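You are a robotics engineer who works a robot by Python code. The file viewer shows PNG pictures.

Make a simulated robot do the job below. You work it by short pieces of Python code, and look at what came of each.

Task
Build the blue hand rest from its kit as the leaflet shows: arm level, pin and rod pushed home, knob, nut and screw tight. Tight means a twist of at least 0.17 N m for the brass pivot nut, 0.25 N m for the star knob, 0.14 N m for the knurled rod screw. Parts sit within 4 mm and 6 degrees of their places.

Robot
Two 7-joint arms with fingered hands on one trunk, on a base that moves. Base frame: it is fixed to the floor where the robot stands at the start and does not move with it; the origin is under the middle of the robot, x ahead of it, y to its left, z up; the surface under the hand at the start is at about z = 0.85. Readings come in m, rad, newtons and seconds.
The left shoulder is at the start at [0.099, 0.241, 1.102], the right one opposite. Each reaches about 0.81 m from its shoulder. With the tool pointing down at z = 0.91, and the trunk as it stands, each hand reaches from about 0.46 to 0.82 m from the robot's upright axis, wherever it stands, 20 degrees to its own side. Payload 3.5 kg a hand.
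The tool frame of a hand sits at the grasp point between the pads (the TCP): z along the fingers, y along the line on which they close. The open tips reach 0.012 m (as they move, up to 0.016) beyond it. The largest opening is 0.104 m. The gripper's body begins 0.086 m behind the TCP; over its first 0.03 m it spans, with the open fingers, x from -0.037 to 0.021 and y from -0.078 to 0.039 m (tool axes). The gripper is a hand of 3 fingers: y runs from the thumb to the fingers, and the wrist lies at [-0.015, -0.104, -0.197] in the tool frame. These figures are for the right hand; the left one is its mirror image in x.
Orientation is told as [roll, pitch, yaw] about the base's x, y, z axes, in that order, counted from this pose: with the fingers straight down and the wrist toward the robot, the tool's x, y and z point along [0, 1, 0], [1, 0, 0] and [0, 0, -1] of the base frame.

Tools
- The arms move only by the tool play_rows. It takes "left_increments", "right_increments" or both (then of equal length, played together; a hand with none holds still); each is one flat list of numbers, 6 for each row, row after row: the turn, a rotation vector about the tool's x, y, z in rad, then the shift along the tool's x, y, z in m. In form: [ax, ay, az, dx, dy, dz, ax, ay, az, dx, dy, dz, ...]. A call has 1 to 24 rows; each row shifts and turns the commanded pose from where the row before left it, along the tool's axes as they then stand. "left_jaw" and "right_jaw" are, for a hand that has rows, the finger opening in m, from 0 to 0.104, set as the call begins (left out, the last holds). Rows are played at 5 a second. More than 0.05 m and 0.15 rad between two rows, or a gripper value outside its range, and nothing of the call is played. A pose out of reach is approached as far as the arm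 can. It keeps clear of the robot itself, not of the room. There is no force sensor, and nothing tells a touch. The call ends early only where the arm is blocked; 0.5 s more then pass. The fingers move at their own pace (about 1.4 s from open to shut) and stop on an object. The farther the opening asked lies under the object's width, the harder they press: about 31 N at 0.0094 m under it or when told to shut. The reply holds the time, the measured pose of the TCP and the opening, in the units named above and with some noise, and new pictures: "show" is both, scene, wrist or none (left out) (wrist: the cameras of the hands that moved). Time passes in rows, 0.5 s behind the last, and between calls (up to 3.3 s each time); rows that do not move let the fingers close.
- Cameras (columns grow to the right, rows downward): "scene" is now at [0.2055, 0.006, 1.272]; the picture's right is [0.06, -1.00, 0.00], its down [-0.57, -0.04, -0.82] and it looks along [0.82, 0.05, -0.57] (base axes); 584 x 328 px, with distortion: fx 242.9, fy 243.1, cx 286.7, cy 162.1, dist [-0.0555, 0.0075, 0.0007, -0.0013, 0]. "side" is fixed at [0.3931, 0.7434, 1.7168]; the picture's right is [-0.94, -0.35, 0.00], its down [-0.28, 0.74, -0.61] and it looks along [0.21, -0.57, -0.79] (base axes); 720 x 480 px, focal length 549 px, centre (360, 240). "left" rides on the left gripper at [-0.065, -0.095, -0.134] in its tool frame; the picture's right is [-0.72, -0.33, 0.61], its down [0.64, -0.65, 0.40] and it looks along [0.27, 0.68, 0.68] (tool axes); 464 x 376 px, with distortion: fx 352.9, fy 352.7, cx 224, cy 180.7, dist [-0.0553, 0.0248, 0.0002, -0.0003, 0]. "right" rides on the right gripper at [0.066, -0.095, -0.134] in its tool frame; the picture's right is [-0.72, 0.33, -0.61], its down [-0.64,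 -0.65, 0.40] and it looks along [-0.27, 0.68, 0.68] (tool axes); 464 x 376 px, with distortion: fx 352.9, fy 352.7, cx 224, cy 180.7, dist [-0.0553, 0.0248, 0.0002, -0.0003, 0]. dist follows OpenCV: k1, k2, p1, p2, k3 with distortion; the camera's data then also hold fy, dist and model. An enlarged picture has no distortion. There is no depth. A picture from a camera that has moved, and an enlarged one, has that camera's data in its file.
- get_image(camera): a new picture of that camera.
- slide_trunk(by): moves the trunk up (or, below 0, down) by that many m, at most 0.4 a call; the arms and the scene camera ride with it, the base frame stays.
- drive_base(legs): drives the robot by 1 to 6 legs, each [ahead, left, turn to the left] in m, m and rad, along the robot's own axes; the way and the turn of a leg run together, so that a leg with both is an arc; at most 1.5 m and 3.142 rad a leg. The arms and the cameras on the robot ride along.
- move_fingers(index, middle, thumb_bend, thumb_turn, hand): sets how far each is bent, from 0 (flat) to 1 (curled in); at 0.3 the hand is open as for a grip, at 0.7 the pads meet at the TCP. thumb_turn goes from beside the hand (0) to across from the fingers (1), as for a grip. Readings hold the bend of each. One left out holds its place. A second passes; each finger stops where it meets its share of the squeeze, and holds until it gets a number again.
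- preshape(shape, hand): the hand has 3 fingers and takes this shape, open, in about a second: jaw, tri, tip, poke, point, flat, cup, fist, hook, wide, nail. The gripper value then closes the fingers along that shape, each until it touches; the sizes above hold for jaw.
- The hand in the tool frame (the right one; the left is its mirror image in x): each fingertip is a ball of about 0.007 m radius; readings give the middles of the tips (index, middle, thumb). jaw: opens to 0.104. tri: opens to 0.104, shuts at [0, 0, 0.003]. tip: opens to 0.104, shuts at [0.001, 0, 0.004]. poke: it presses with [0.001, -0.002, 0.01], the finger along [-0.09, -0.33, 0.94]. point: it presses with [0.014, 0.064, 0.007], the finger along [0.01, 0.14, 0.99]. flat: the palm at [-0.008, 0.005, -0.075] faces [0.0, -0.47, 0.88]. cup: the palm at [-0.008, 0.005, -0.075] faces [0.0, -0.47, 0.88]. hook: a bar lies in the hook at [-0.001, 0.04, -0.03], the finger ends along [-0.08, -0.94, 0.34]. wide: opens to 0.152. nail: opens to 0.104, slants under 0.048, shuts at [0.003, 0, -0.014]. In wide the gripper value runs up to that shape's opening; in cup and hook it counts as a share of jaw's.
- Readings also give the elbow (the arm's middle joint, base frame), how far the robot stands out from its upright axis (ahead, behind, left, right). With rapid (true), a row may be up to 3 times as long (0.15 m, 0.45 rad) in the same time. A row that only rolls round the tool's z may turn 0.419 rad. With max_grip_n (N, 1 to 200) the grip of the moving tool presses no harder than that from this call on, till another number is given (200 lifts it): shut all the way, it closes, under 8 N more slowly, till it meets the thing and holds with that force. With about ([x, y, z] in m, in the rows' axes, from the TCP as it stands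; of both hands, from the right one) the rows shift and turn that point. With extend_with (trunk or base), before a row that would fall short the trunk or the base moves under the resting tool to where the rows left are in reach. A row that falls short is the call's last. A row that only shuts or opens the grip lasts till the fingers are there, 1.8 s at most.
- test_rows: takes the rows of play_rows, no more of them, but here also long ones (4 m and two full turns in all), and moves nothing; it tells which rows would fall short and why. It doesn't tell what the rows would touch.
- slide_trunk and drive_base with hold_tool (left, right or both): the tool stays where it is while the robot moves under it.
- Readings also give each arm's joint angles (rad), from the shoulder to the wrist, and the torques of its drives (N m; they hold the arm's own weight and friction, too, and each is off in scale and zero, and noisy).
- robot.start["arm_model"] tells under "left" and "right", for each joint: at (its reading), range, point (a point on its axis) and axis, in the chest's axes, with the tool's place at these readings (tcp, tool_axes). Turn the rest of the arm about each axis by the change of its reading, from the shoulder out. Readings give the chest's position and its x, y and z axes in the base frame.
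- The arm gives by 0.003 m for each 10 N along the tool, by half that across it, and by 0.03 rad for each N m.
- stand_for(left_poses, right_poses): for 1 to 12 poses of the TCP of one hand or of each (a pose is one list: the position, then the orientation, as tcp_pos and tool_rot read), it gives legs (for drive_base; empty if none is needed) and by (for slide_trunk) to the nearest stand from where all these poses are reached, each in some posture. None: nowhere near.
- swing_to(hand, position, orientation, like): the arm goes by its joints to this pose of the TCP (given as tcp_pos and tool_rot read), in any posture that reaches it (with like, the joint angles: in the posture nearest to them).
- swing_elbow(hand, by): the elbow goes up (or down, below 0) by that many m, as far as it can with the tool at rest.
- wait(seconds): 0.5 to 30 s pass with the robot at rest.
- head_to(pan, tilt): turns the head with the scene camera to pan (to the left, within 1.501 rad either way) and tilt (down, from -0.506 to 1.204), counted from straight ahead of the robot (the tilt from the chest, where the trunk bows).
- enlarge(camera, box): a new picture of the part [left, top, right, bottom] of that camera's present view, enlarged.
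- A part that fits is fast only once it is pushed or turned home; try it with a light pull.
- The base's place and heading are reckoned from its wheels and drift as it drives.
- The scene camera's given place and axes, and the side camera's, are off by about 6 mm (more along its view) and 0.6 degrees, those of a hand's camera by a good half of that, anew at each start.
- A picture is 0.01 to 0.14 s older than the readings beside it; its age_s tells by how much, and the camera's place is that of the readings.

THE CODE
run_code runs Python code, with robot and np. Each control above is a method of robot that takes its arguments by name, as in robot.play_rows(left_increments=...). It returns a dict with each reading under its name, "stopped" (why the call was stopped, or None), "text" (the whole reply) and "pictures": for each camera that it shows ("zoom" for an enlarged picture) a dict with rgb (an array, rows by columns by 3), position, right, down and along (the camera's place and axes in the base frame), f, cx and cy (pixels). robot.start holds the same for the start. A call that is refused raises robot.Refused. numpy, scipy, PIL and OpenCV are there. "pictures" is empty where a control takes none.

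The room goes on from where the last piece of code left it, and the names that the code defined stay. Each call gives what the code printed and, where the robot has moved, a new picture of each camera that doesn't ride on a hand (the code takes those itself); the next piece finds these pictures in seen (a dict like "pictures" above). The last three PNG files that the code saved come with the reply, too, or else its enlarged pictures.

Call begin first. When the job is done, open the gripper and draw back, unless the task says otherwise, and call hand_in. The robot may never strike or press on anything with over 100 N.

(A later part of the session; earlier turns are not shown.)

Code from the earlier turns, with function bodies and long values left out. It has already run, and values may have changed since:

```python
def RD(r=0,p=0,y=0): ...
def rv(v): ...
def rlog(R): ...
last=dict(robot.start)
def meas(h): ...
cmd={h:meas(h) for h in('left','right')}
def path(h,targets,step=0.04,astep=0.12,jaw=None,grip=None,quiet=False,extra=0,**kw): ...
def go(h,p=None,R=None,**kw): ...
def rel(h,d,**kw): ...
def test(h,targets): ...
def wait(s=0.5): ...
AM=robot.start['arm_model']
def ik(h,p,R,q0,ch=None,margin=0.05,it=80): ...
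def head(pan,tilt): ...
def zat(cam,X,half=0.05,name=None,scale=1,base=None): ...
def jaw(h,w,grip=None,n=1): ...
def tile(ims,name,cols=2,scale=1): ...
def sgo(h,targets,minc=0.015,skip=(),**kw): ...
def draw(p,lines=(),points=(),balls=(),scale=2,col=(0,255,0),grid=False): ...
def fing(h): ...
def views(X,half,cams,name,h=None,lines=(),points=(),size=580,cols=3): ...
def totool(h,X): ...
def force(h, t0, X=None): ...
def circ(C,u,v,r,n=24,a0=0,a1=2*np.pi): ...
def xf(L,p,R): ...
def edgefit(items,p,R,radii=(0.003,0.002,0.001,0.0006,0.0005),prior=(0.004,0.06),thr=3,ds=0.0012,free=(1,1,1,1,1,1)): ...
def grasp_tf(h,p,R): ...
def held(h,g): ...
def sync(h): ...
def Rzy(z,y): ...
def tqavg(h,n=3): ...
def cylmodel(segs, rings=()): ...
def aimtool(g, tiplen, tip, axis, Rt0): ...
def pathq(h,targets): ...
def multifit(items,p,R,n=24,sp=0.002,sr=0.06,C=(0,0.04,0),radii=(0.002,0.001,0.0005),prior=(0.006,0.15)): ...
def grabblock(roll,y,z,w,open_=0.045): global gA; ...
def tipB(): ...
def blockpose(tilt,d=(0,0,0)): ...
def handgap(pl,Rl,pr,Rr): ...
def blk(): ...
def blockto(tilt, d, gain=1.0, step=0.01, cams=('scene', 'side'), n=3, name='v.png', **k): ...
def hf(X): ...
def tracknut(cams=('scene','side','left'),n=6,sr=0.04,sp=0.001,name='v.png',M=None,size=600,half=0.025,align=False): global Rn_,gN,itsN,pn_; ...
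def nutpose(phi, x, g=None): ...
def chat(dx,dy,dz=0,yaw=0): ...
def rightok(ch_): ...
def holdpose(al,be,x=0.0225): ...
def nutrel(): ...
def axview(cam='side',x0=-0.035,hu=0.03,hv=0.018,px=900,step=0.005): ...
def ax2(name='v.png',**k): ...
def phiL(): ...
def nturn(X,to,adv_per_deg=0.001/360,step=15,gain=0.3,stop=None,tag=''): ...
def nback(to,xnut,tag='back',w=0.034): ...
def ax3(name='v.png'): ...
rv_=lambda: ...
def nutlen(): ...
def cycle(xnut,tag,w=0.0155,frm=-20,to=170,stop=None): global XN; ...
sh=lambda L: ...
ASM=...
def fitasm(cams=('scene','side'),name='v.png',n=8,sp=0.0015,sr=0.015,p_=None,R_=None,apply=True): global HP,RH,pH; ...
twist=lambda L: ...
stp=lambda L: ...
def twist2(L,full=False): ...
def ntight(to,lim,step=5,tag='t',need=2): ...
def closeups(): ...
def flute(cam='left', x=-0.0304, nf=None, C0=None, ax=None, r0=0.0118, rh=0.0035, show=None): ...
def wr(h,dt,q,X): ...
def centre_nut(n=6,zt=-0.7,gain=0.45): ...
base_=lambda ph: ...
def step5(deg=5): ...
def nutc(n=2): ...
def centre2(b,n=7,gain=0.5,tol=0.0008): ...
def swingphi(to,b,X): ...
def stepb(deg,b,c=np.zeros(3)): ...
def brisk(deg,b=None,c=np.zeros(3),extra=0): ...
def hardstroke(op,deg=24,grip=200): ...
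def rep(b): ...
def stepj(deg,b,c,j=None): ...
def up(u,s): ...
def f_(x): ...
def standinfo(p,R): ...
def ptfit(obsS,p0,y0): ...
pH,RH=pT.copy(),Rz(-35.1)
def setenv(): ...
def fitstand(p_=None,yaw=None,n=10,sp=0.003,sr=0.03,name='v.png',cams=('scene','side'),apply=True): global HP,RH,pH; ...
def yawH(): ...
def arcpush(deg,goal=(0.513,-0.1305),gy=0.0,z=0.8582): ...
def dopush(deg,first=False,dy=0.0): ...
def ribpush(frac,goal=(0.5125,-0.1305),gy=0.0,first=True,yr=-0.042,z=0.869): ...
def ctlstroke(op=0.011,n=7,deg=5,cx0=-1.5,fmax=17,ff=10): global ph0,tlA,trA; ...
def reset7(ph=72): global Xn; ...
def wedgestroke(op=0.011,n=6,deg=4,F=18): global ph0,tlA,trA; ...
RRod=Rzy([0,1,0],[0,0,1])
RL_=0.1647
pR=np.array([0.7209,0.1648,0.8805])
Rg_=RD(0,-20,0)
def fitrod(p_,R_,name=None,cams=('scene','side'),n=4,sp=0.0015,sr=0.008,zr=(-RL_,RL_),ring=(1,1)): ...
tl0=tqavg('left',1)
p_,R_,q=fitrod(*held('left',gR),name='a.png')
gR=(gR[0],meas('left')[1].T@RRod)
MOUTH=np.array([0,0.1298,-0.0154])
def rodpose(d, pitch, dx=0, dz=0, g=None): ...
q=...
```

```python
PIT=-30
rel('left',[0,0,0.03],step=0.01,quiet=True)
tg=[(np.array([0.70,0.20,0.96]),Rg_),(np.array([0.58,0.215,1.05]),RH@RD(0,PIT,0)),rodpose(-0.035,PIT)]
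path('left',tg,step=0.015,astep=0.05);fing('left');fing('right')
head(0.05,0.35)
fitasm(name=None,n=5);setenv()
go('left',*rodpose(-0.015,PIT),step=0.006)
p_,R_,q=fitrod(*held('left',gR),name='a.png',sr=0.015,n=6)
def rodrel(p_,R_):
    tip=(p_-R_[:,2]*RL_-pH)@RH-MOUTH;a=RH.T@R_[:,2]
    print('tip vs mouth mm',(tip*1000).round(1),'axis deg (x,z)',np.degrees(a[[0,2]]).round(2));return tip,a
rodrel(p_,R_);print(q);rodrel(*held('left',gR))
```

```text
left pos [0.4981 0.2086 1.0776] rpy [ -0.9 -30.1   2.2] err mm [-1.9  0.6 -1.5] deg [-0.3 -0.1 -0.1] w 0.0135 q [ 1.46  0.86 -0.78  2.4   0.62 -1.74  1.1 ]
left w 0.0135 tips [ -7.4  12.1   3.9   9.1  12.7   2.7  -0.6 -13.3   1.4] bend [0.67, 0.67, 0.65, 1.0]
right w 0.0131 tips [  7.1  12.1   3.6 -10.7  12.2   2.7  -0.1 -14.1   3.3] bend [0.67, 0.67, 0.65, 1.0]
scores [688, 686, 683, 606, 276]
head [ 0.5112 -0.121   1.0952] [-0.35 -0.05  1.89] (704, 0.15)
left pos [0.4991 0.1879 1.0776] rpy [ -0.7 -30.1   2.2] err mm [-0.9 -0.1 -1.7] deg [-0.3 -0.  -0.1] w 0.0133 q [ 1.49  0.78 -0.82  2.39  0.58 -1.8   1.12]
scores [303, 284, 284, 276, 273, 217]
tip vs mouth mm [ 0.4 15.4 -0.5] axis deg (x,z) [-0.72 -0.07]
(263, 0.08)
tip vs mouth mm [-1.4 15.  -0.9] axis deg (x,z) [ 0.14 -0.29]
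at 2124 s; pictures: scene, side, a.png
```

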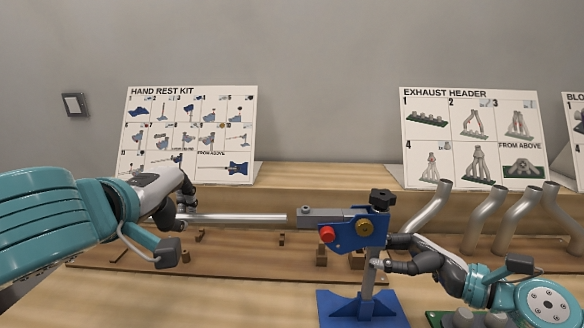

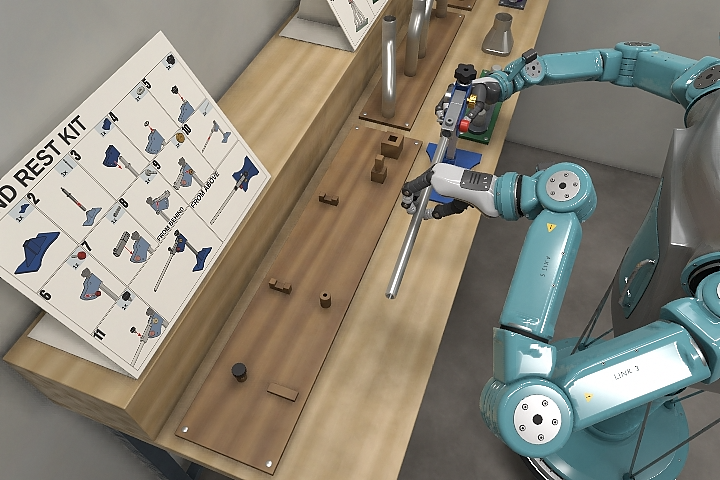

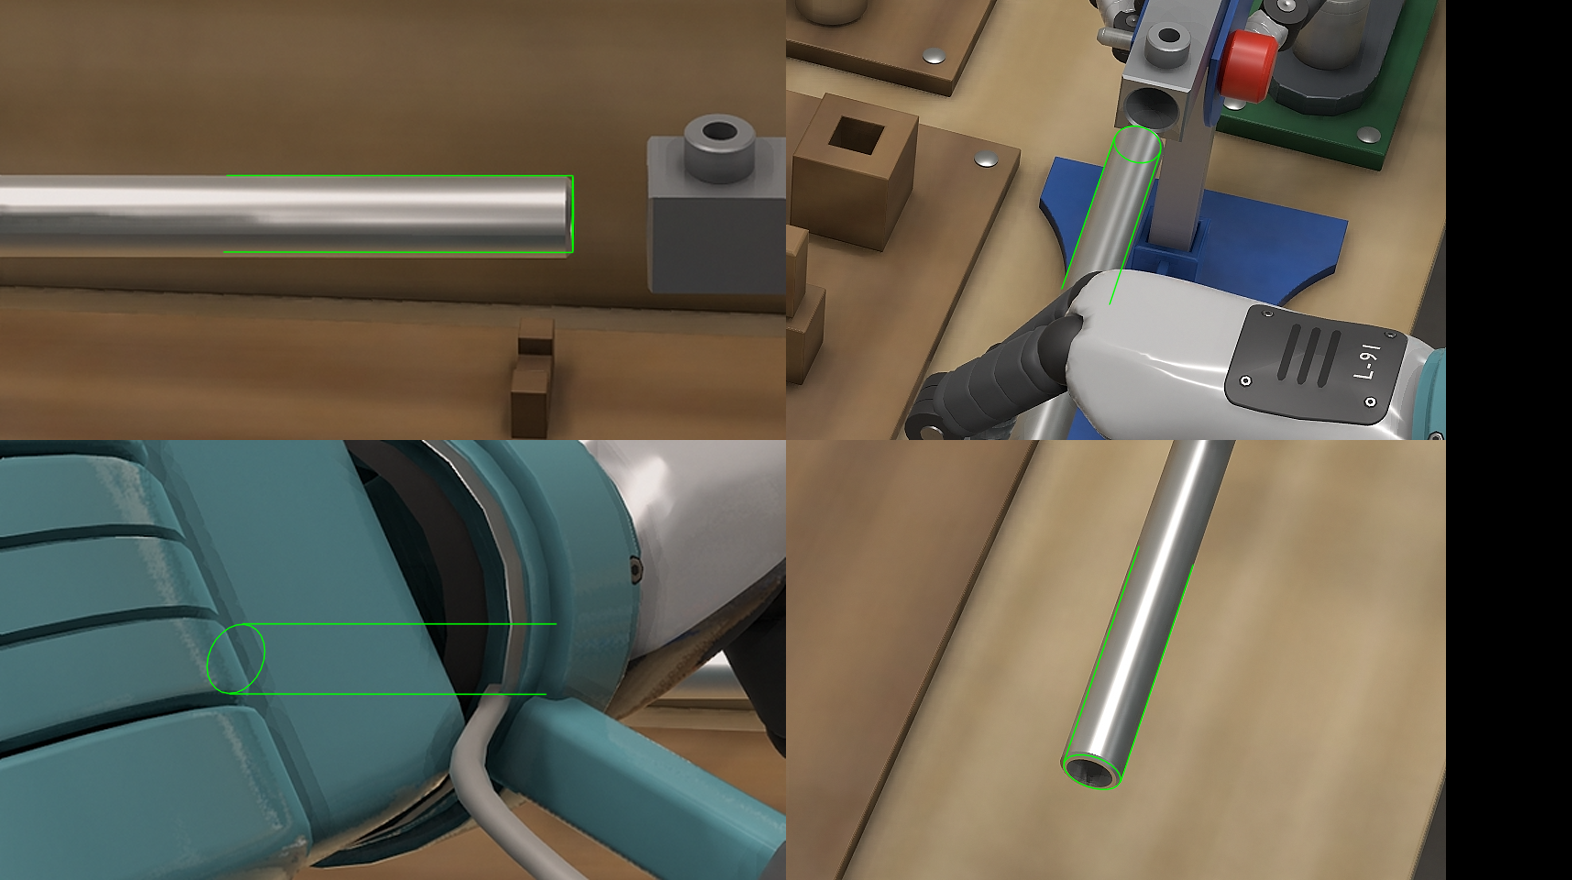

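```python
def fitrod(p_,R_,name=None,n=4,sp=0.001,sr=0.006,din=0.0):
    z0=-RL_+din+(0.003 if din>0 else 0)
    it=[(zat('scene',p_+R_[:,2]*(z0+0.055),0.04),cylmodel([(z0+0.002,min(z0+0.125,-0.02),0.008)],[(-RL_,0.0072)] if din<=0 else [])),
        (zat('side',p_+R_[:,2]*(z0+0.02),0.035),cylmodel([(z0+0.003,z0+0.045,0.008)])),
        (zat('side',p_+R_[:,2]*0.11,0.05),cylmodel([(0.04,RL_-0.002,0.008)],[(RL_,0.0075)]))]
    p,R,q=multifit(it,p_,R_,n,sp,sr,C=(0,0,0),radii=(0.002,0.001,0.0005),prior=(0.004,0.03))
    if name: tile([draw(z,xf(M(p,R,z),p,R),scale=440/z['rgb'].shape[0]) for z,M in it],name,2)
    return p,R,q
def trackrod(name=None,din=0.0):
    global gR
    p_,R_,q=fitrod(*held('left',gR),name=name,din=din);gR=grasp_tf('left',p_,R_);print(q,'in tool',(gR[0]*1000).round(1),gR[1][:,2].round(3));return rodrel(p_,R_)
def rodto(d,gain=1.0,dx=0,dz=0):
    P_,Rt=rodpose(d,PIT,dx,dz);pm,Rm=meas('left')
    go('left',cmd['left'][0]+gain*(P_-pm),rv(gain*rlog(Rt@Rm.T))@cmd['left'][1],step=0.003,quiet=True,extra=2)
gR=grasp_tf('left',p_,R_)
trackrod()
for d in (-0.009,-0.005,-0.003,-0.003):
    rodto(d,0.7);tip,a=trackrod()
trackrod('b.png')
Xm=pH+RH@MOUTH
Z=views(Xm,0.025,['scene','side'],'a.png',size=800,lines=[circ(Xm,RH[:,0],RH[:,2],0.0082)])
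```

```text
scores [504, 503, 498, 487]
(511, 0.0) in tool [ 0.9 -0.1  0.9] [ 1.    -0.008 -0.007]
tip vs mouth mm [-0.1 15.7 -0.7] axis deg (x,z) [-0.52 -0.16]
scores [414, 365, 347, 240]
(405, 0.13) in tool [0.6 0.1 3. ] [ 1.    -0.003 -0.017]
tip vs mouth mm [ 2.8 10.8 -1.9] axis deg (x,z) [-0.69  0.46]
scores [480, 479, 417, 414]
(504, 0.02) in tool [ 0.5 -0.7  0.6] [1.    0.005 0.   ]
tip vs mouth mm [-3.3  7.3  1.6] axis deg (x,z) [ 0.85 -0.22]
scores [484, 386, 385, 385]
(511, 0.01) in tool [0.9 0.9 0.9] [1.    0.005 0.001]
tip vs mouth mm [-3.   4.5 -0.1] axis deg (x,z) [ 0.83 -0.25]
scores [505, 505, 504, 501]
(512, 0.0) in tool [0.5 1.  0.1] [ 1.     0.005 -0.002]
tip vs mouth mm [ 0.5  3.6 -0.3] axis deg (x,z) [-0.21  0.26]
scores [502, 500, 498, 498]
(511, 0.0) in tool [0.6 1.  0.1] [ 1.     0.005 -0.001]
tip vs mouth mm [ 0.5  3.7 -0.3] axis deg (x,z) [-0.21  0.25]
at 2127 s; pictures: scene, side, b.png, a.png
```

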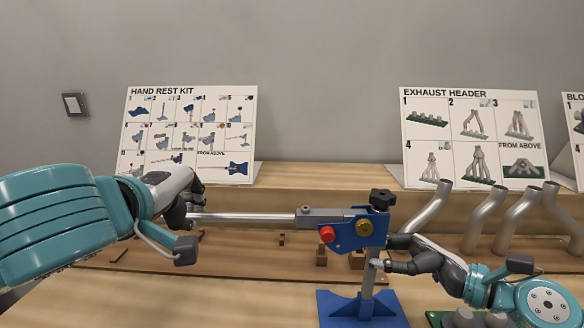

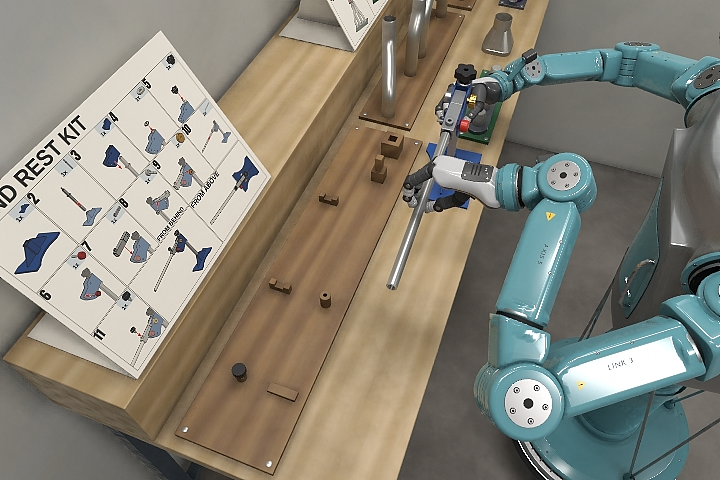

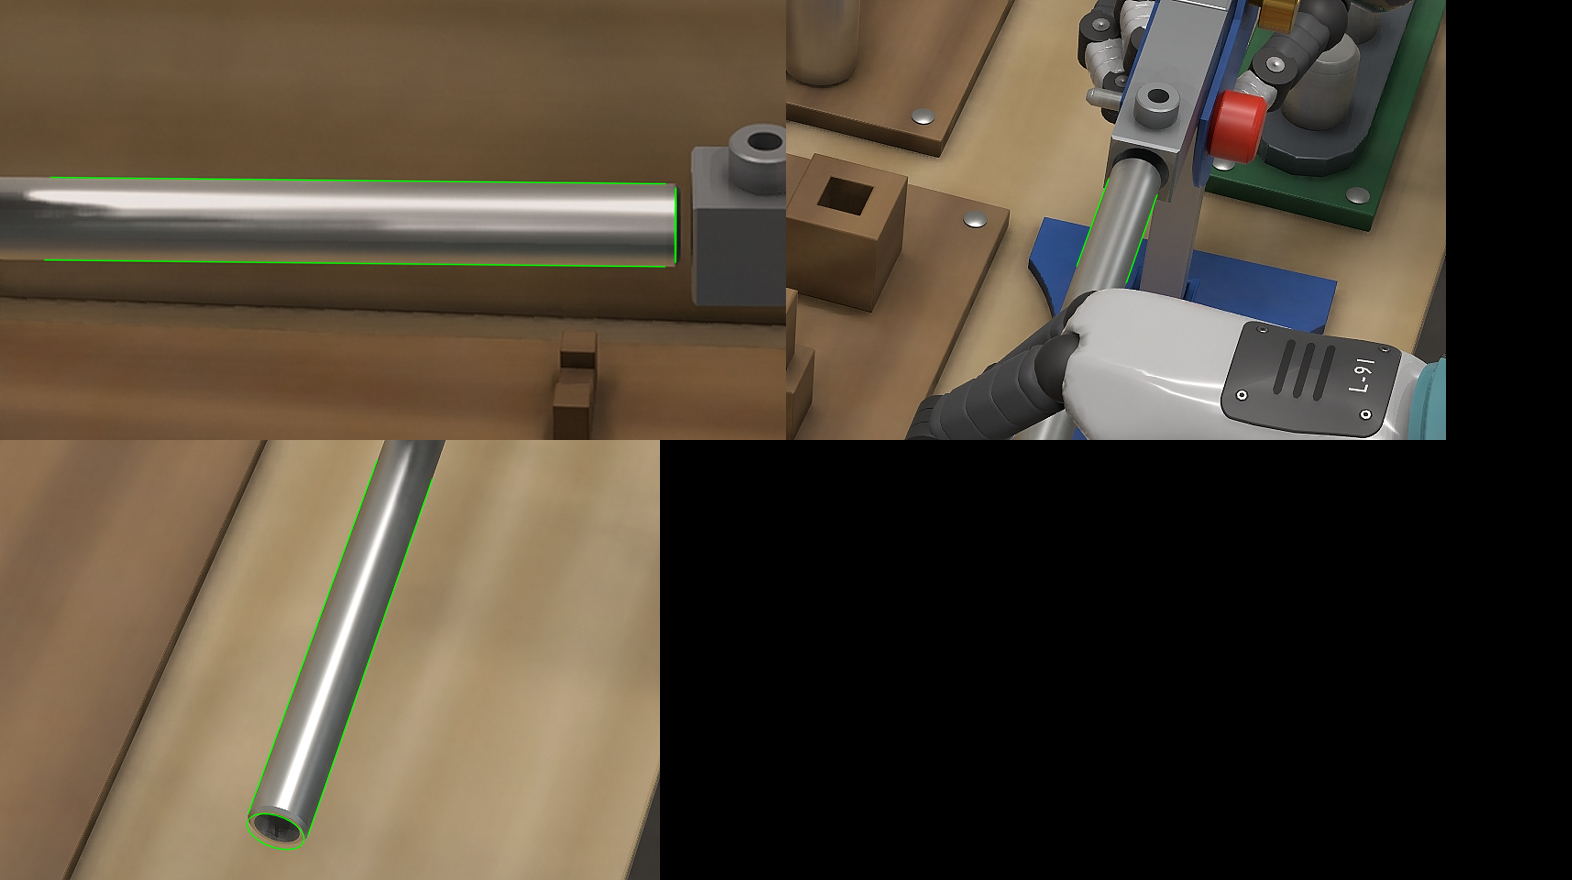

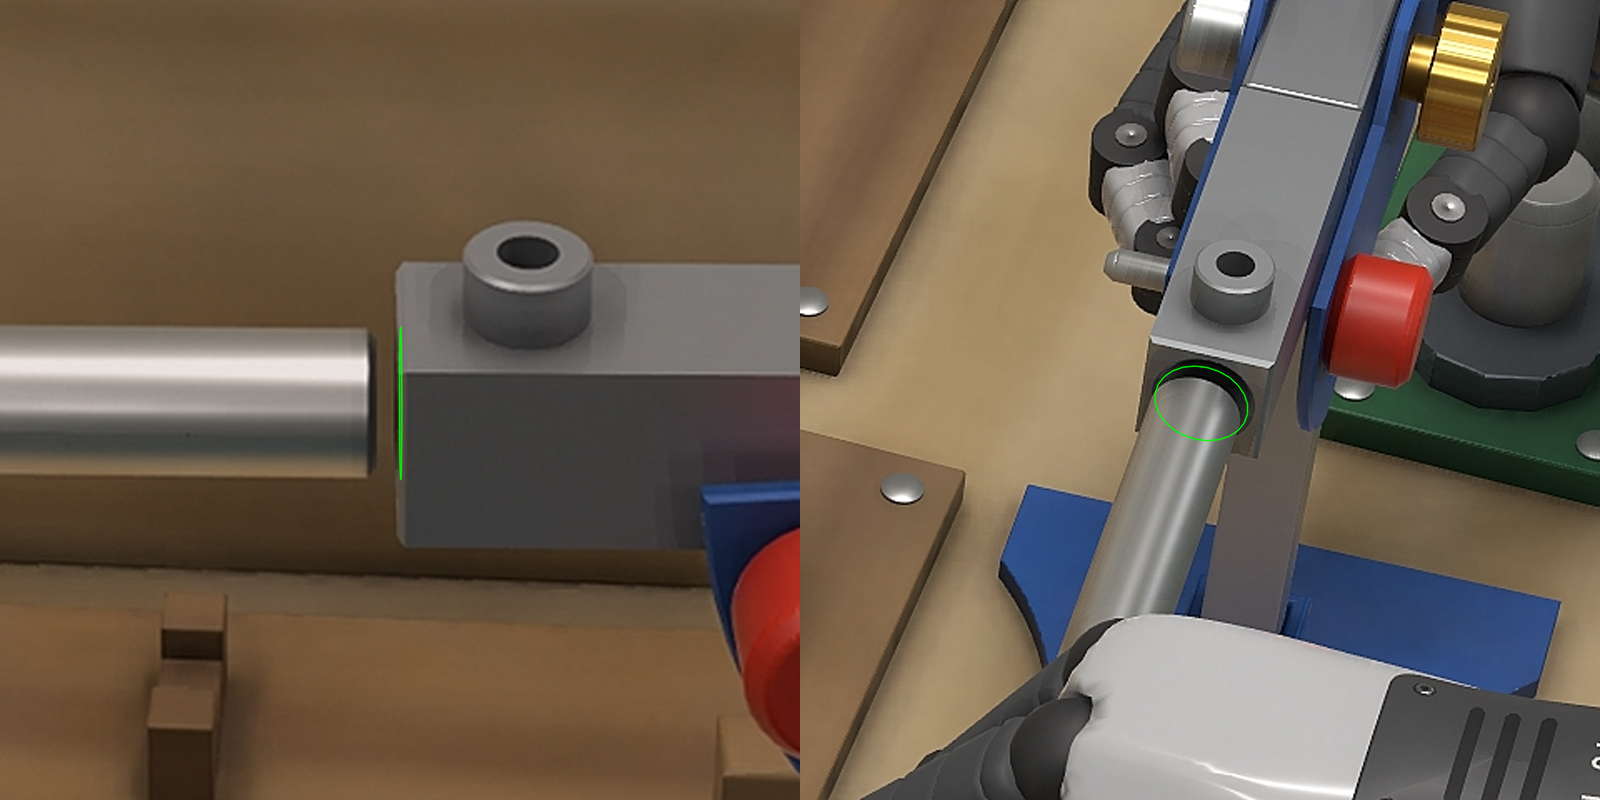

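```python
tl0=tqavg('left',1);tr0=tqavg('right',1)
def rodstep(ds,c=(0,0,0),name=None,din=0.0):
    rel('left',-RH[:,1]*ds+RH@np.array(c,float),quiet=True,extra=1,step=0.003)
    F=-RH.T@force('left',tl0);Fr=-RH.T@force('right',tr0)
    print('F',F.round(1),'R',Fr.round(1),end=' ');tip,a=trackrod(name,din);return F,tip,a
import io,contextlib
_mf=multifit
def multifit(*a,**k):
    with contextlib.redirect_stdout(io.StringIO()): return _mf(*a,**k)
tip=np.array([0.0005,0.0037,-0.0003])
for i in range(8):
    c=np.clip(-0.4*tip*[1,0,1],-0.0006,0.0006)*(tip[1]>-0.002)
    F,tip,a=rodstep(0.0015,c,din=max(0,-tip[1]+0.0015))
    if F[1]<-3.0 or (tip[1]>0.0005 and np.linalg.norm(tip[[0,2]])>0.0016): print('stop');break
fing('left')
Z=views(Xm,0.025,['scene','side'],'a.png',size=800)
```

```text
F [-0.6  0.3  0.5] R [ 0.2  0.3 -0.1] (480, 0.08) in tool [ 1.8 -0.1 -0.2] [ 1.    -0.013 -0.001]
tip vs mouth mm [2.1 2.7 1.3] axis deg (x,z) [-0.99 -0.21]
stop
left w 0.0134 tips [ -6.9  11.5   3.4   9.1  11.7   3.2  -0.8 -13.1   2.3] bend [0.67, 0.67, 0.64, 1.0]
at 2129 s; pictures: scene, side, a.png
```

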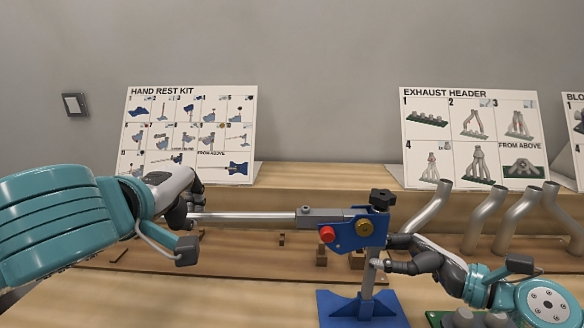

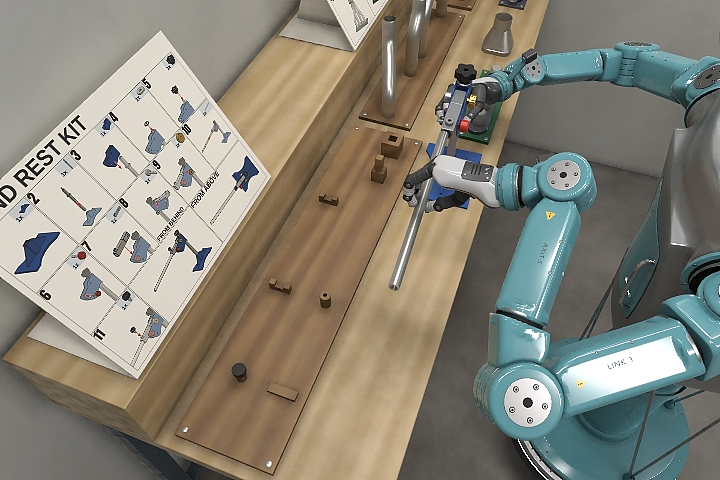

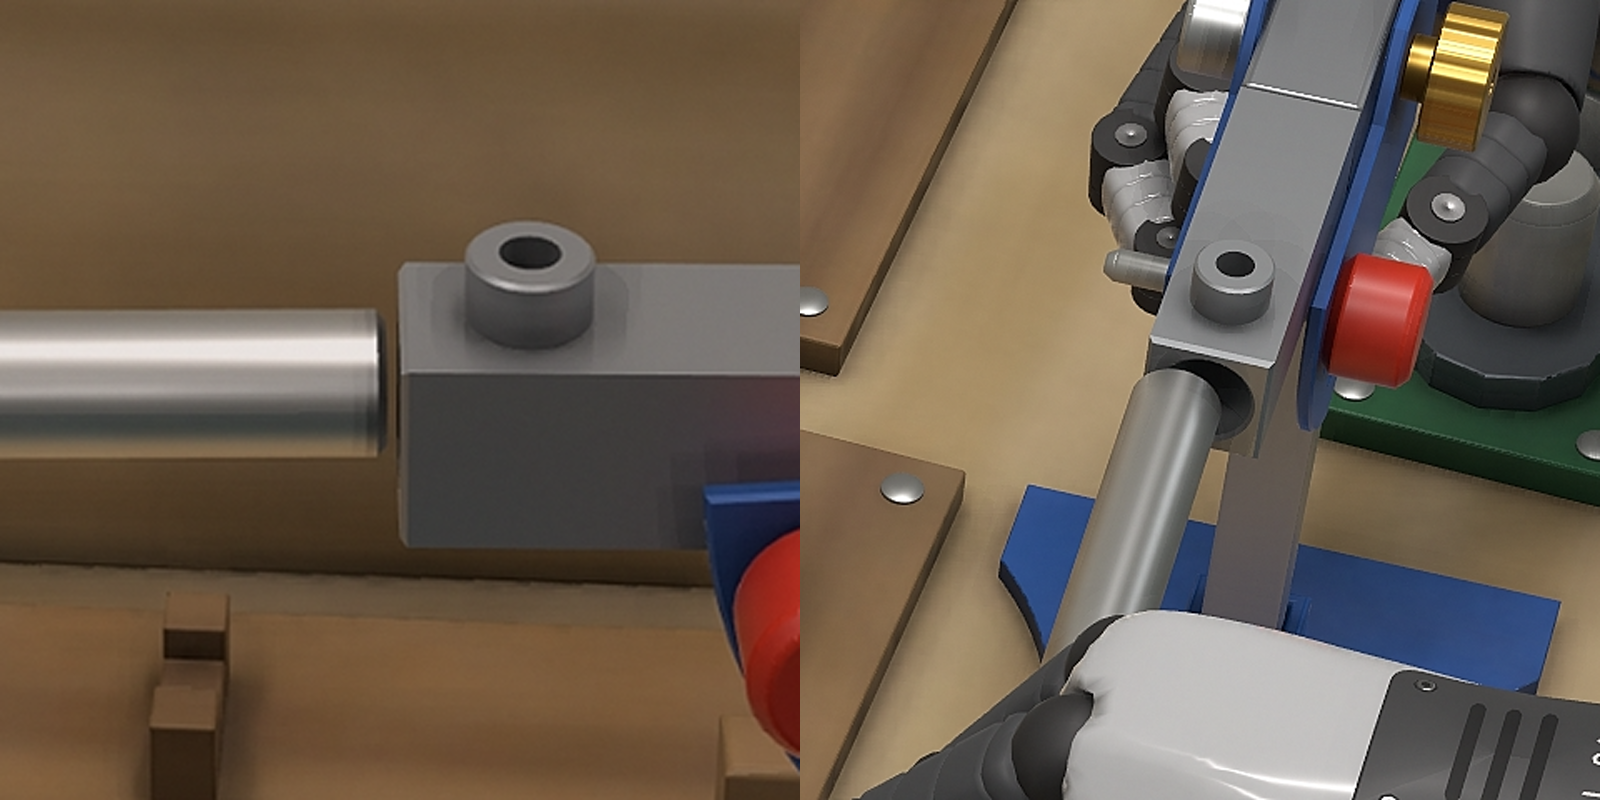

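```python
def rodloop(n=14):
    F=np.zeros(3);tip,a=trackrod()
    for i in range(n):
        e=np.linalg.norm(tip[[0,2]])
        if tip[1]<-0.002 and e<0.0015: print('IN');return True
        if e<0.0011 and F[1]>-1.5:
            F,tip,a=rodstep(max(tip[1],0)+0.003,-0.5*tip*[1,0,1],din=0.002)
        else:
            F,tip,a=rodstep(np.clip(tip[1]-0.002,-0.003,0.001)-0.001*(F[1]<-1.5),np.clip(-0.5*tip*[1,0,1],-0.0015,0.0015))
    return False
rodloop();fing('left')
Z=views(Xm,0.025,['scene','side'],'a.png',size=800)
```

```text
(510, 0.01) in tool [1.8 0.3 0.6] [ 1.    -0.017 -0.008]
tip vs mouth mm [4.  2.8 0.1] axis deg (x,z) [-1.39  0.04]
F [-1.3  0.3  0.6] R [-0.5 -0.3  0.1] (512, 0.0) in tool [ 0.8 -0.2  0.5] [ 1.    -0.016 -0.008]
tip vs mouth mm [2.6 1.3 0.3] axis deg (x,z) [-1.38  0.04]
F [-0.1 -0.2 -0. ] R [-0.7 -0.6  0.1] (513, 0.0) in tool [ 1.5 -0.3  1. ] [ 1.    -0.014 -0.008]
tip vs mouth mm [1.6 2.4 0.1] axis deg (x,z) [-1.4   0.04]
F [-0.3  0.3  0.1] R [0.1 0.2 0.1] (512, 0.0) in tool [0.6 0.2 0.2] [ 1.    -0.014 -0.008]
tip vs mouth mm [ 0.5  2.4 -0.2] axis deg (x,z) [-1.37  0.04]
F [-0.1  0.  -0.3] R [-0.2 -0.2  0.2] (491, 0.0) in tool [-0.5 -0.2  0.6] [ 1.    -0.01  -0.004]
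tip vs mouth mm [-0.6 -5.9  0. ] axis deg (x,z) [-1.07 -0.04]
IN
left w 0.0134 tips [ -7.7  11.7   3.3   9.1  11.7   3.2  -0.8 -13.1   2.3] bend [0.67, 0.67, 0.64, 1.0]
at 2131 s; pictures: scene, side, a.png
```

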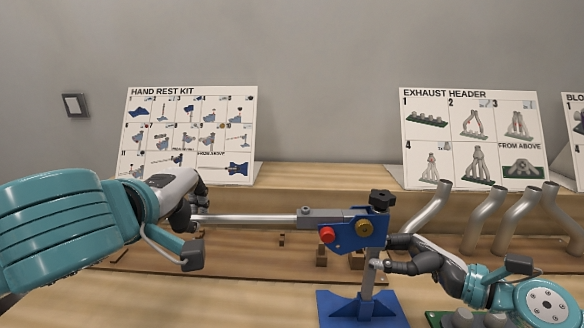

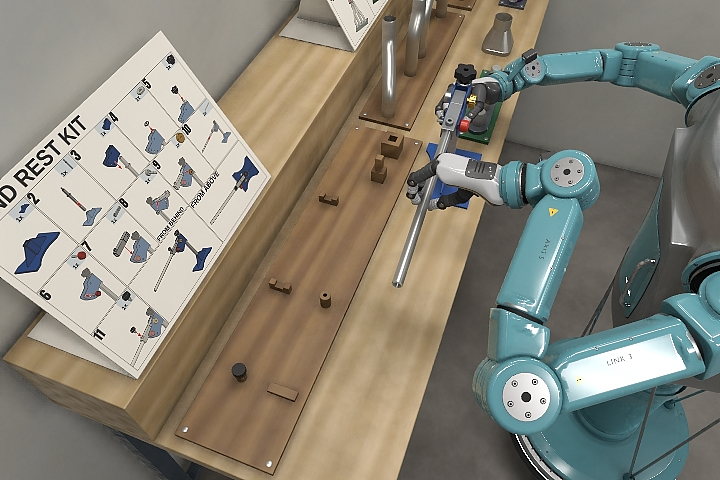

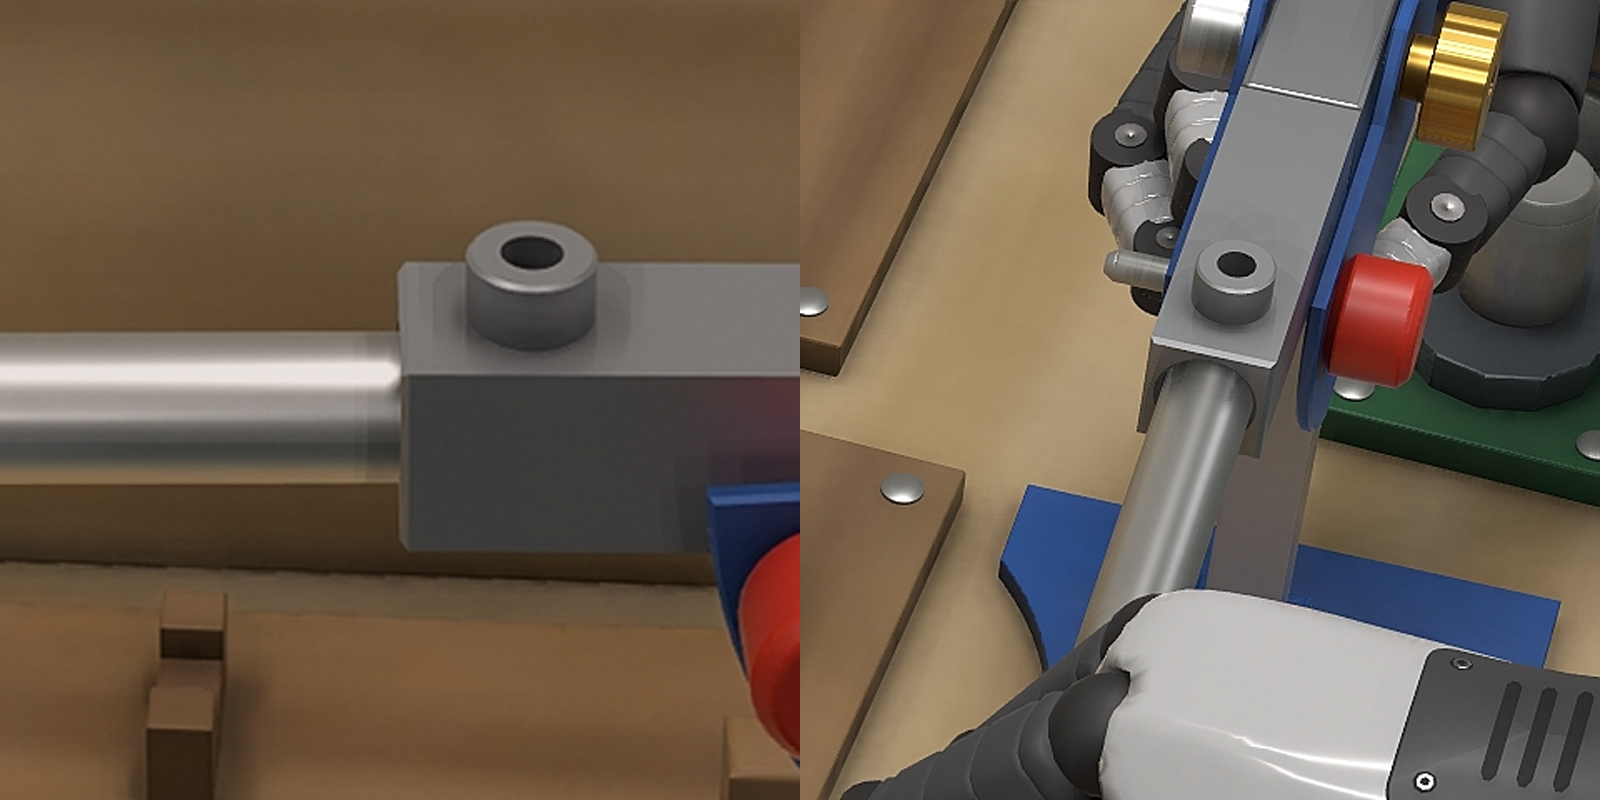

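```python
tip,a=trackrod(din=0.005)
for i in range(22):
    ce=(tip+a*RL_)*[1,0,1]
    F,tip,a=rodstep(0.004 if tip[1]>-0.064 else 0.0015,np.clip(-0.4*ce,-0.001,0.001),din=-tip[1]+0.004)
    Fr=-RH.T@force('right',tr0);lag=((meas('left')[0]-cmd['left'][0])@RH)[1]
    if lag>0.0035 or F[1]<-6 or tip[1]<-0.078: print('stop, lag',lag);break
fing('left');fing('right')
trackrod('b.png',din=-tip[1])
```

```text
(491, 0.0) in tool [-0.5 -0.2  0.6] [ 1.    -0.01  -0.004]
tip vs mouth mm [-0.6 -5.9  0.1] axis deg (x,z) [-1.07 -0.05]
F [-0.5 -0.1  0.4] R [0.2 0.2 0.1] (484, 0.0) in tool [-0.9  0.7  1.3] [ 1.    -0.    -0.002]
tip vs mouth mm [ -0.8 -10.2  -0. ] axis deg (x,z) [-0.54  0.14]
F [-1.7  0.2  0.7] R [-0.2 -0.2  0.3] (481, 0.0) in tool [-0.6  0.8  0.3] [ 1.     0.003 -0.003]
tip vs mouth mm [ -0.9 -14.   -0.2] axis deg (x,z) [-0.42  0.3 ]
F [-0.2  0.3  0.1] R [-0.6 -0.2 -0.8] (475, 0.0) in tool [-0.3  0.6  1.2] [1.    0.007 0.001]
tip vs mouth mm [ -0.8 -17.8  -0.2] axis deg (x,z) [-0.09  0.19]
F [-1.1  0.2  0.4] R [-1.  -0.6 -0.9] (464, 0.0) in tool [-0.7  0.7  0.1] [1.    0.007 0.003]
tip vs mouth mm [ -0.9 -22.   -0.3] axis deg (x,z) [-0.05  0.11]
F [-1.3  0.4  0.7] R [-0.4  0.1 -0.7] (448, 0.0) in tool [-1.  -0.8  0.6] [1.    0.008 0.008]
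tip vs mouth mm [ -0.8 -26.3  -0.1] axis deg (x,z) [ 0.17 -0.1 ]
F [-1.6  0.3  0.9] R [ 0.9  0.9 -0.3] (440, 0.0) in tool [-1.2 -0.4  0.6] [1.    0.002 0.004]
tip vs mouth mm [  0.2 -29.9   0.2] axis deg (x,z) [-0.2  -0.01]
F [-0.9  0.   0.5] R [-0.6 -0.2 -0.6] (432, 0.0) in tool [-0.9  0.5  1. ] [1.    0.001 0.007]
tip vs mouth mm [  0.5 -34.    0. ] axis deg (x,z) [-0.29 -0.16]
F [-1.   0.3  0.7] R [ 0.5  0.5 -0.7] (418, 0.0) in tool [-0.8 -0.3  0.2] [1.    0.    0.004]
tip vs mouth mm [  0.7 -38.5   0.2] axis deg (x,z) [-0.23 -0.03]
F [-1.5  0.   1.1] R [-1.5 -1.2 -0.2] (402, 0.0) in tool [-0.5 -0.6  1.5] [1.    0.001 0.004]
tip vs mouth mm [  0.6 -42.2   0.2] axis deg (x,z) [-0.17 -0.01]
F [-1.2  0.   0.6] R [ 0.2  0.3 -0. ] (394, 0.0) in tool [-0.6  0.   0.3] [1.    0.002 0.006]
tip vs mouth mm [  0.6 -46.4   0.4] axis deg (x,z) [-0.1  -0.09]
F [-2.   0.3  1.3] R [ 0.6  0.7 -1. ] (388, 0.0) in tool [-2.  -0.3  1.3] [1.    0.    0.007]
tip vs mouth mm [  0.7 -50.5   0.2] axis deg (x,z) [-0.17 -0.2 ]
F [-1.3  0.5  0.8] R [ 0.1  0.1 -1.3] (380, 0.0) in tool [-0.5 -0.4 -1.1] [1.    0.002 0.005]
tip vs mouth mm [  0.7 -54.9   0.4] axis deg (x,z) [-0.16 -0.02]
F [-1.9  0.5  1. ] R [-0.1 -0.  -1.2] (374, 0.0) in tool [-0.5  0.5  0.4] [1.    0.002 0.001]
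tip vs mouth mm [  0.7 -58.3   0.3] axis deg (x,z) [-0.34  0.13]
F [-1.7  0.6  1.2] R [-0.5 -0.4 -1.1] (368, 0.0) in tool [-0.8 -0.1  0.9] [ 1.    -0.001  0.004]
tip vs mouth mm [  0.3 -62.4   0.4] axis deg (x,z) [-0.33 -0.12]
F [-2.7  0.3  1.6] R [0.1 0.1 0.7] (363, 0.0) in tool [ 0.4  0.1 -0.2] [1.    0.002 0.007]
tip vs mouth mm [  0.2 -63.2   0.1] axis deg (x,z) [-0.19 -0.15]
F [-3.1  0.7  1.7] R [0.8 0.6 0.5] (363, 0.0) in tool [-1.2  0.6  0.2] [1.    0.008 0.007]
tip vs mouth mm [  0.2 -70.1  -0.1] axis deg (x,z) [0.06 0.04]
F [-1.6  0.6  0.8] R [1.2 0.7 0.4] (365, 0.0) in tool [-0.9  0.2  0.5] [1.    0.006 0.009]
tip vs mouth mm [  0.1 -71.4   0.1] axis deg (x,z) [ 0.03 -0.14]
F [-2.1  0.   1.5] R [0.8 0.5 0.5] (365, 0.01) in tool [-1.2  1.   1. ] [1.    0.009 0.006]
tip vs mouth mm [  0.1 -73.5   0. ] axis deg (x,z) [0.08 0.12]
F [-3.  -0.9  1.7] R [0.4 0.2 0.7] (364, 0.01) in tool [-0.7  0.9  1. ] [1.    0.009 0.006]
tip vs mouth mm [  0.1 -73.5   0. ] axis deg (x,z) [0.1  0.09]
F [-3.2 -2.1  1.5] R [0.6 1.7 0.7] (361, 0.0) in tool [-0.2 -0.7  1.1] [1.    0.003 0.006]
tip vs mouth mm [  0.1 -74.8   0.3] axis deg (x,z) [-0.22 -0.11]
F [-1.1 -4.3  0.3] R [0.4 2.5 0.9] (368, 0.01) in tool [-0.7  0.2  0.2] [1.    0.007 0.004]
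tip vs mouth mm [  0.1 -75.3   0.4] axis deg (x,z) [-0.16  0.19]
F [-3.  -5.1  1.2] R [-0.1  2.7  1. ] (369, 0.0) in tool [-0.3  0.5 -0.6] [1.    0.009 0.007]
tip vs mouth mm [  0.2 -76.2   0.9] axis deg (x,z) [-0.05 -0.03]
left w 0.0138 tips [ -7.4  11.    2.3   9.1  11.7   3.2   0.7 -13.8   2.2] bend [0.68, 0.67, 0.64, 1.0]
right w 0.013 tips [  7.   12.3   3.8 -10.7  13.    2.9  -0.5 -13.    3.9] bend [0.66, 0.66, 0.65, 1.0]
(366, 0.01) in tool [ 2.6  0.6 -0.7] [1.    0.01  0.006]
tip vs mouth mm [  0.2 -73.3   0.8] axis deg (x,z) [-0.05  0.05]
at 2154 s; pictures: scene, side, b.png
```

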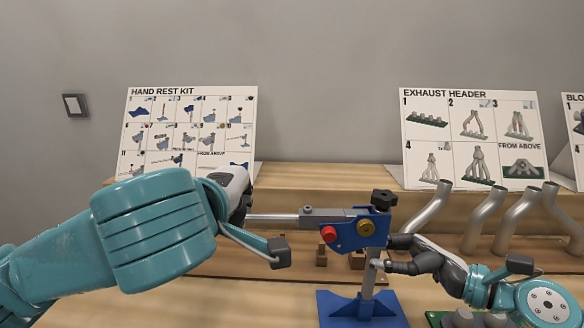

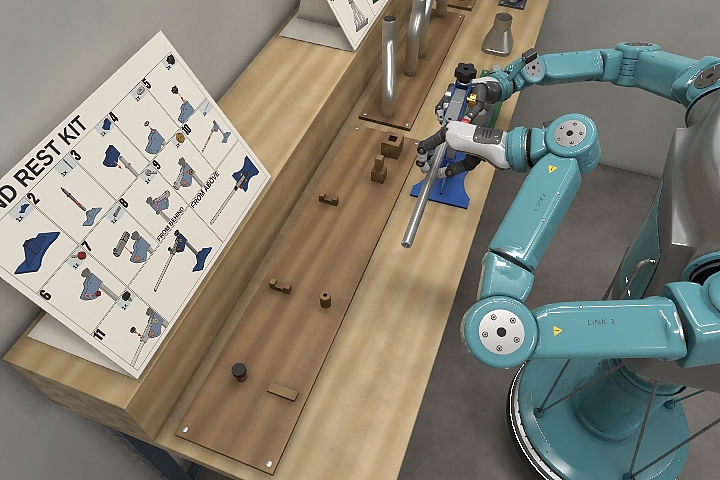

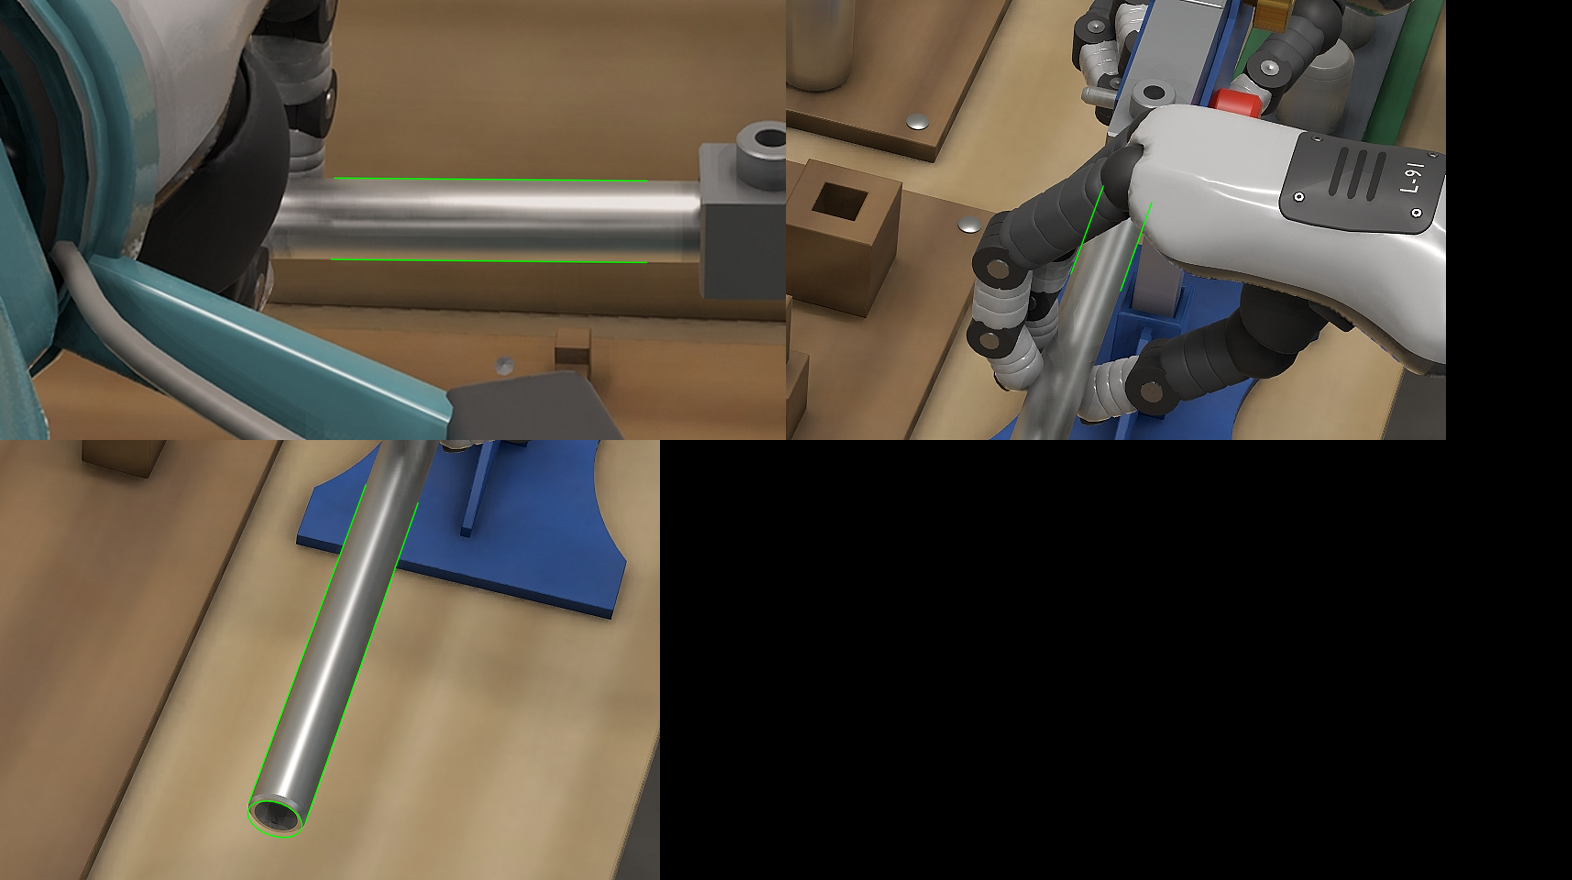

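```python
def depthnow():
    z=zat('scene',pH+RH@[0,0.06,-0.03],0.07)
    p,R,q=edgefit([(z,ASM['scene'])],pH+RH@[0,-0.002,0],RH,radii=(0.004,0.002,0.001,0.0005),prior=(np.array([0.001,0.01,0.002]),np.array([0.02,0.01,0.01])))
    hy_=((p+R@MOUTH-pH)@RH)[1]-MOUTH[1]
    ty=((meas('left')[0]-pH)@RH)[1]-RL_-MOUTH[1]
    print('mouth moved %.1f'%(hy_*1000),'tip by hand %.1f'%(ty*1000),'depth %.1f'%((hy_-ty)*1000),end=' ')
tl1=tl0
for i in range(7):
    depthnow();F=-RH.T@force('left',tl0);Fr=-RH.T@force('right',tr0);print('F',F.round(1),'R',Fr.round(1),np.array(last['left_fingertips'])[2]*1000)
    if F[1]<-9.5: break
    rel('left',-RH[:,1]*0.0015,quiet=True,extra=1)
# ease off
for i in range(8):
    rel('left',RH[:,1]*0.0015,quiet=True,extra=0);F=-RH.T@force('left',tl0)
    if F[1]>-2.0: break
depthnow();print(F.round(1));fing('left');fing('right')
```

```text
mouth moved -2.2 tip by hand -75.9 depth 73.7 F [-3.  -5.1  1.2] R [-0.1  2.7  1. ] [  0.7 -13.8   2.2]
mouth moved -2.8 tip by hand -77.6 depth 74.7 F [-3.3 -7.   0.5] R [0.2 3.6 1. ] [  0.7 -13.8   2.2]
mouth moved -3.0 tip by hand -78.6 depth 75.6 F [-3.  -7.3  0.5] R [0.4 4.4 1. ] [  0.7 -13.8   2.2]
mouth moved -3.2 tip by hand -79.8 depth 76.6 F [-2.8 -8.9  0.9] R [1.3 5.8 0.9] [  0.7 -13.8   2.2]
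mouth moved -1.3 tip by hand -84.2 depth 82.8 F [-2.8 -0.1  2.2] R [0.6 1.1 0.8] [-2.4 -1.1 -0.9]
mouth moved -0.8 tip by hand -85.7 depth 85.0 F [-2.9 -0.2  2.2] R [0.4 0.5 0.7] [ -0.7 -10.    3. ]
mouth moved -0.9 tip by hand -87.6 depth 86.7 F [-2.3 -0.2  2. ] R [ 1.5  2.  -0.3] [  0.6 -11.7   3.2]
mouth moved -1.1 tip by hand -88.3 depth 87.2 [-2.6  0.7  2.4]
left w 0.0032 tips [ -9.2   8.2   3.    8.8   7.7   4.1  -2.  -10.8   4. ] bend [0.7, 0.7, 0.69, 1.0]
right w 0.0122 tips [  5.8  11.7   3.6 -10.6  13.1   2.4   0.3 -14.6   3.3] bend [0.66, 0.66, 0.65, 1.0]
at 2162 s; pictures: scene, side, 4894_zoom.png, 4897_zoom.png, 4901_zoom.png
```

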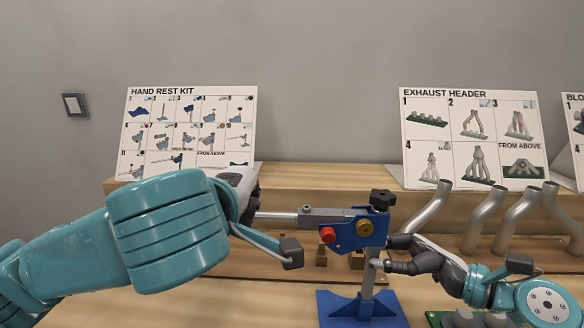

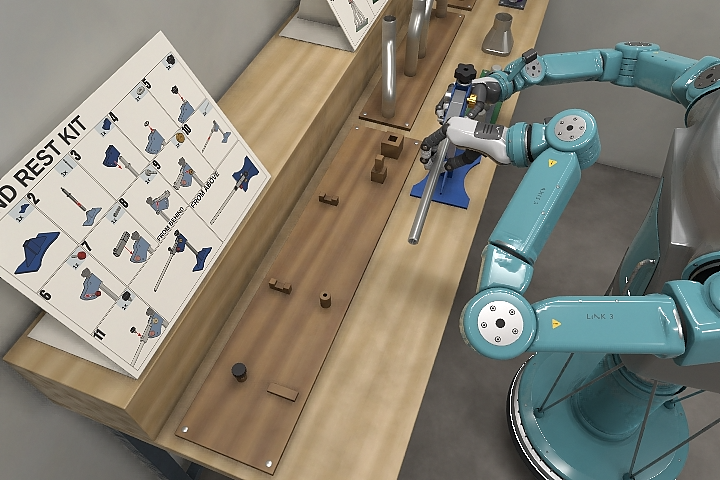

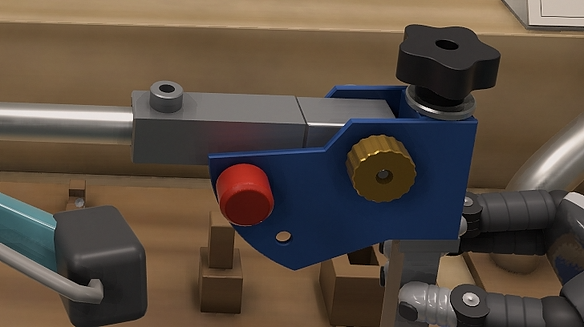

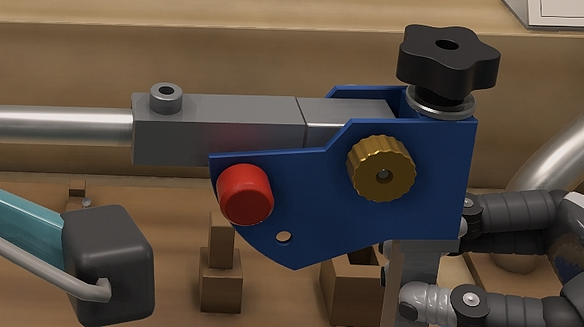

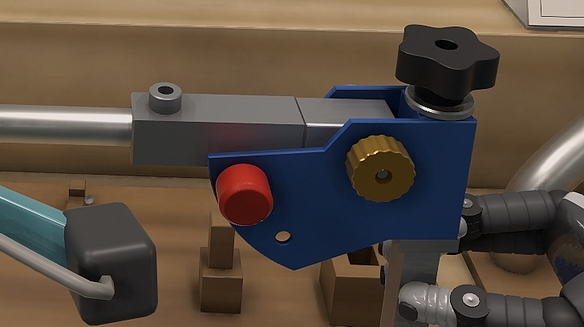

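```python
jaw('left',0.045,grip=200);fing('left');sync('left')
Z=views(meas('left')[0],0.05,['side','left'],'a.png',h='left',size=700)
rel('left',-meas('left')[1][:,2]*0.02,step=0.005,quiet=True)
rel('left',-meas('left')[1][:,2]*0.025+[0.01,0,0.005],step=0.01,quiet=True)
ok=sgo('left',[(np.array([0.52,0.22,1.14]),RD(0,-25,0)),(np.array([0.56,0.36,1.12]),RD(0,-20,15))],step=0.03)
fitasm(name='v.png',sr=0.025,n=10)
```

```text
left w 0.0447 tips [ -8.8  29.2   4.4   9.3  28.4   3.8  -0.9 -30.5   3.5] bend [0.53, 0.53, 0.54, 1.0]
left pos [0.5586 0.361  1.1189] rpy [ -0.5 -20.2  15. ] err mm [-1.4  1.  -1.1] deg [-0.4 -0.3 -0.2] w 0.0452 q [ 1.8   1.1  -1.01  1.91  0.92 -1.53  0.9 ]
head [ 0.5112 -0.1209  1.0956] [-0.62 -0.1   2.1 ] (730, 0.17)
at 2168 s; pictures: scene, side, a.png, v.png
```

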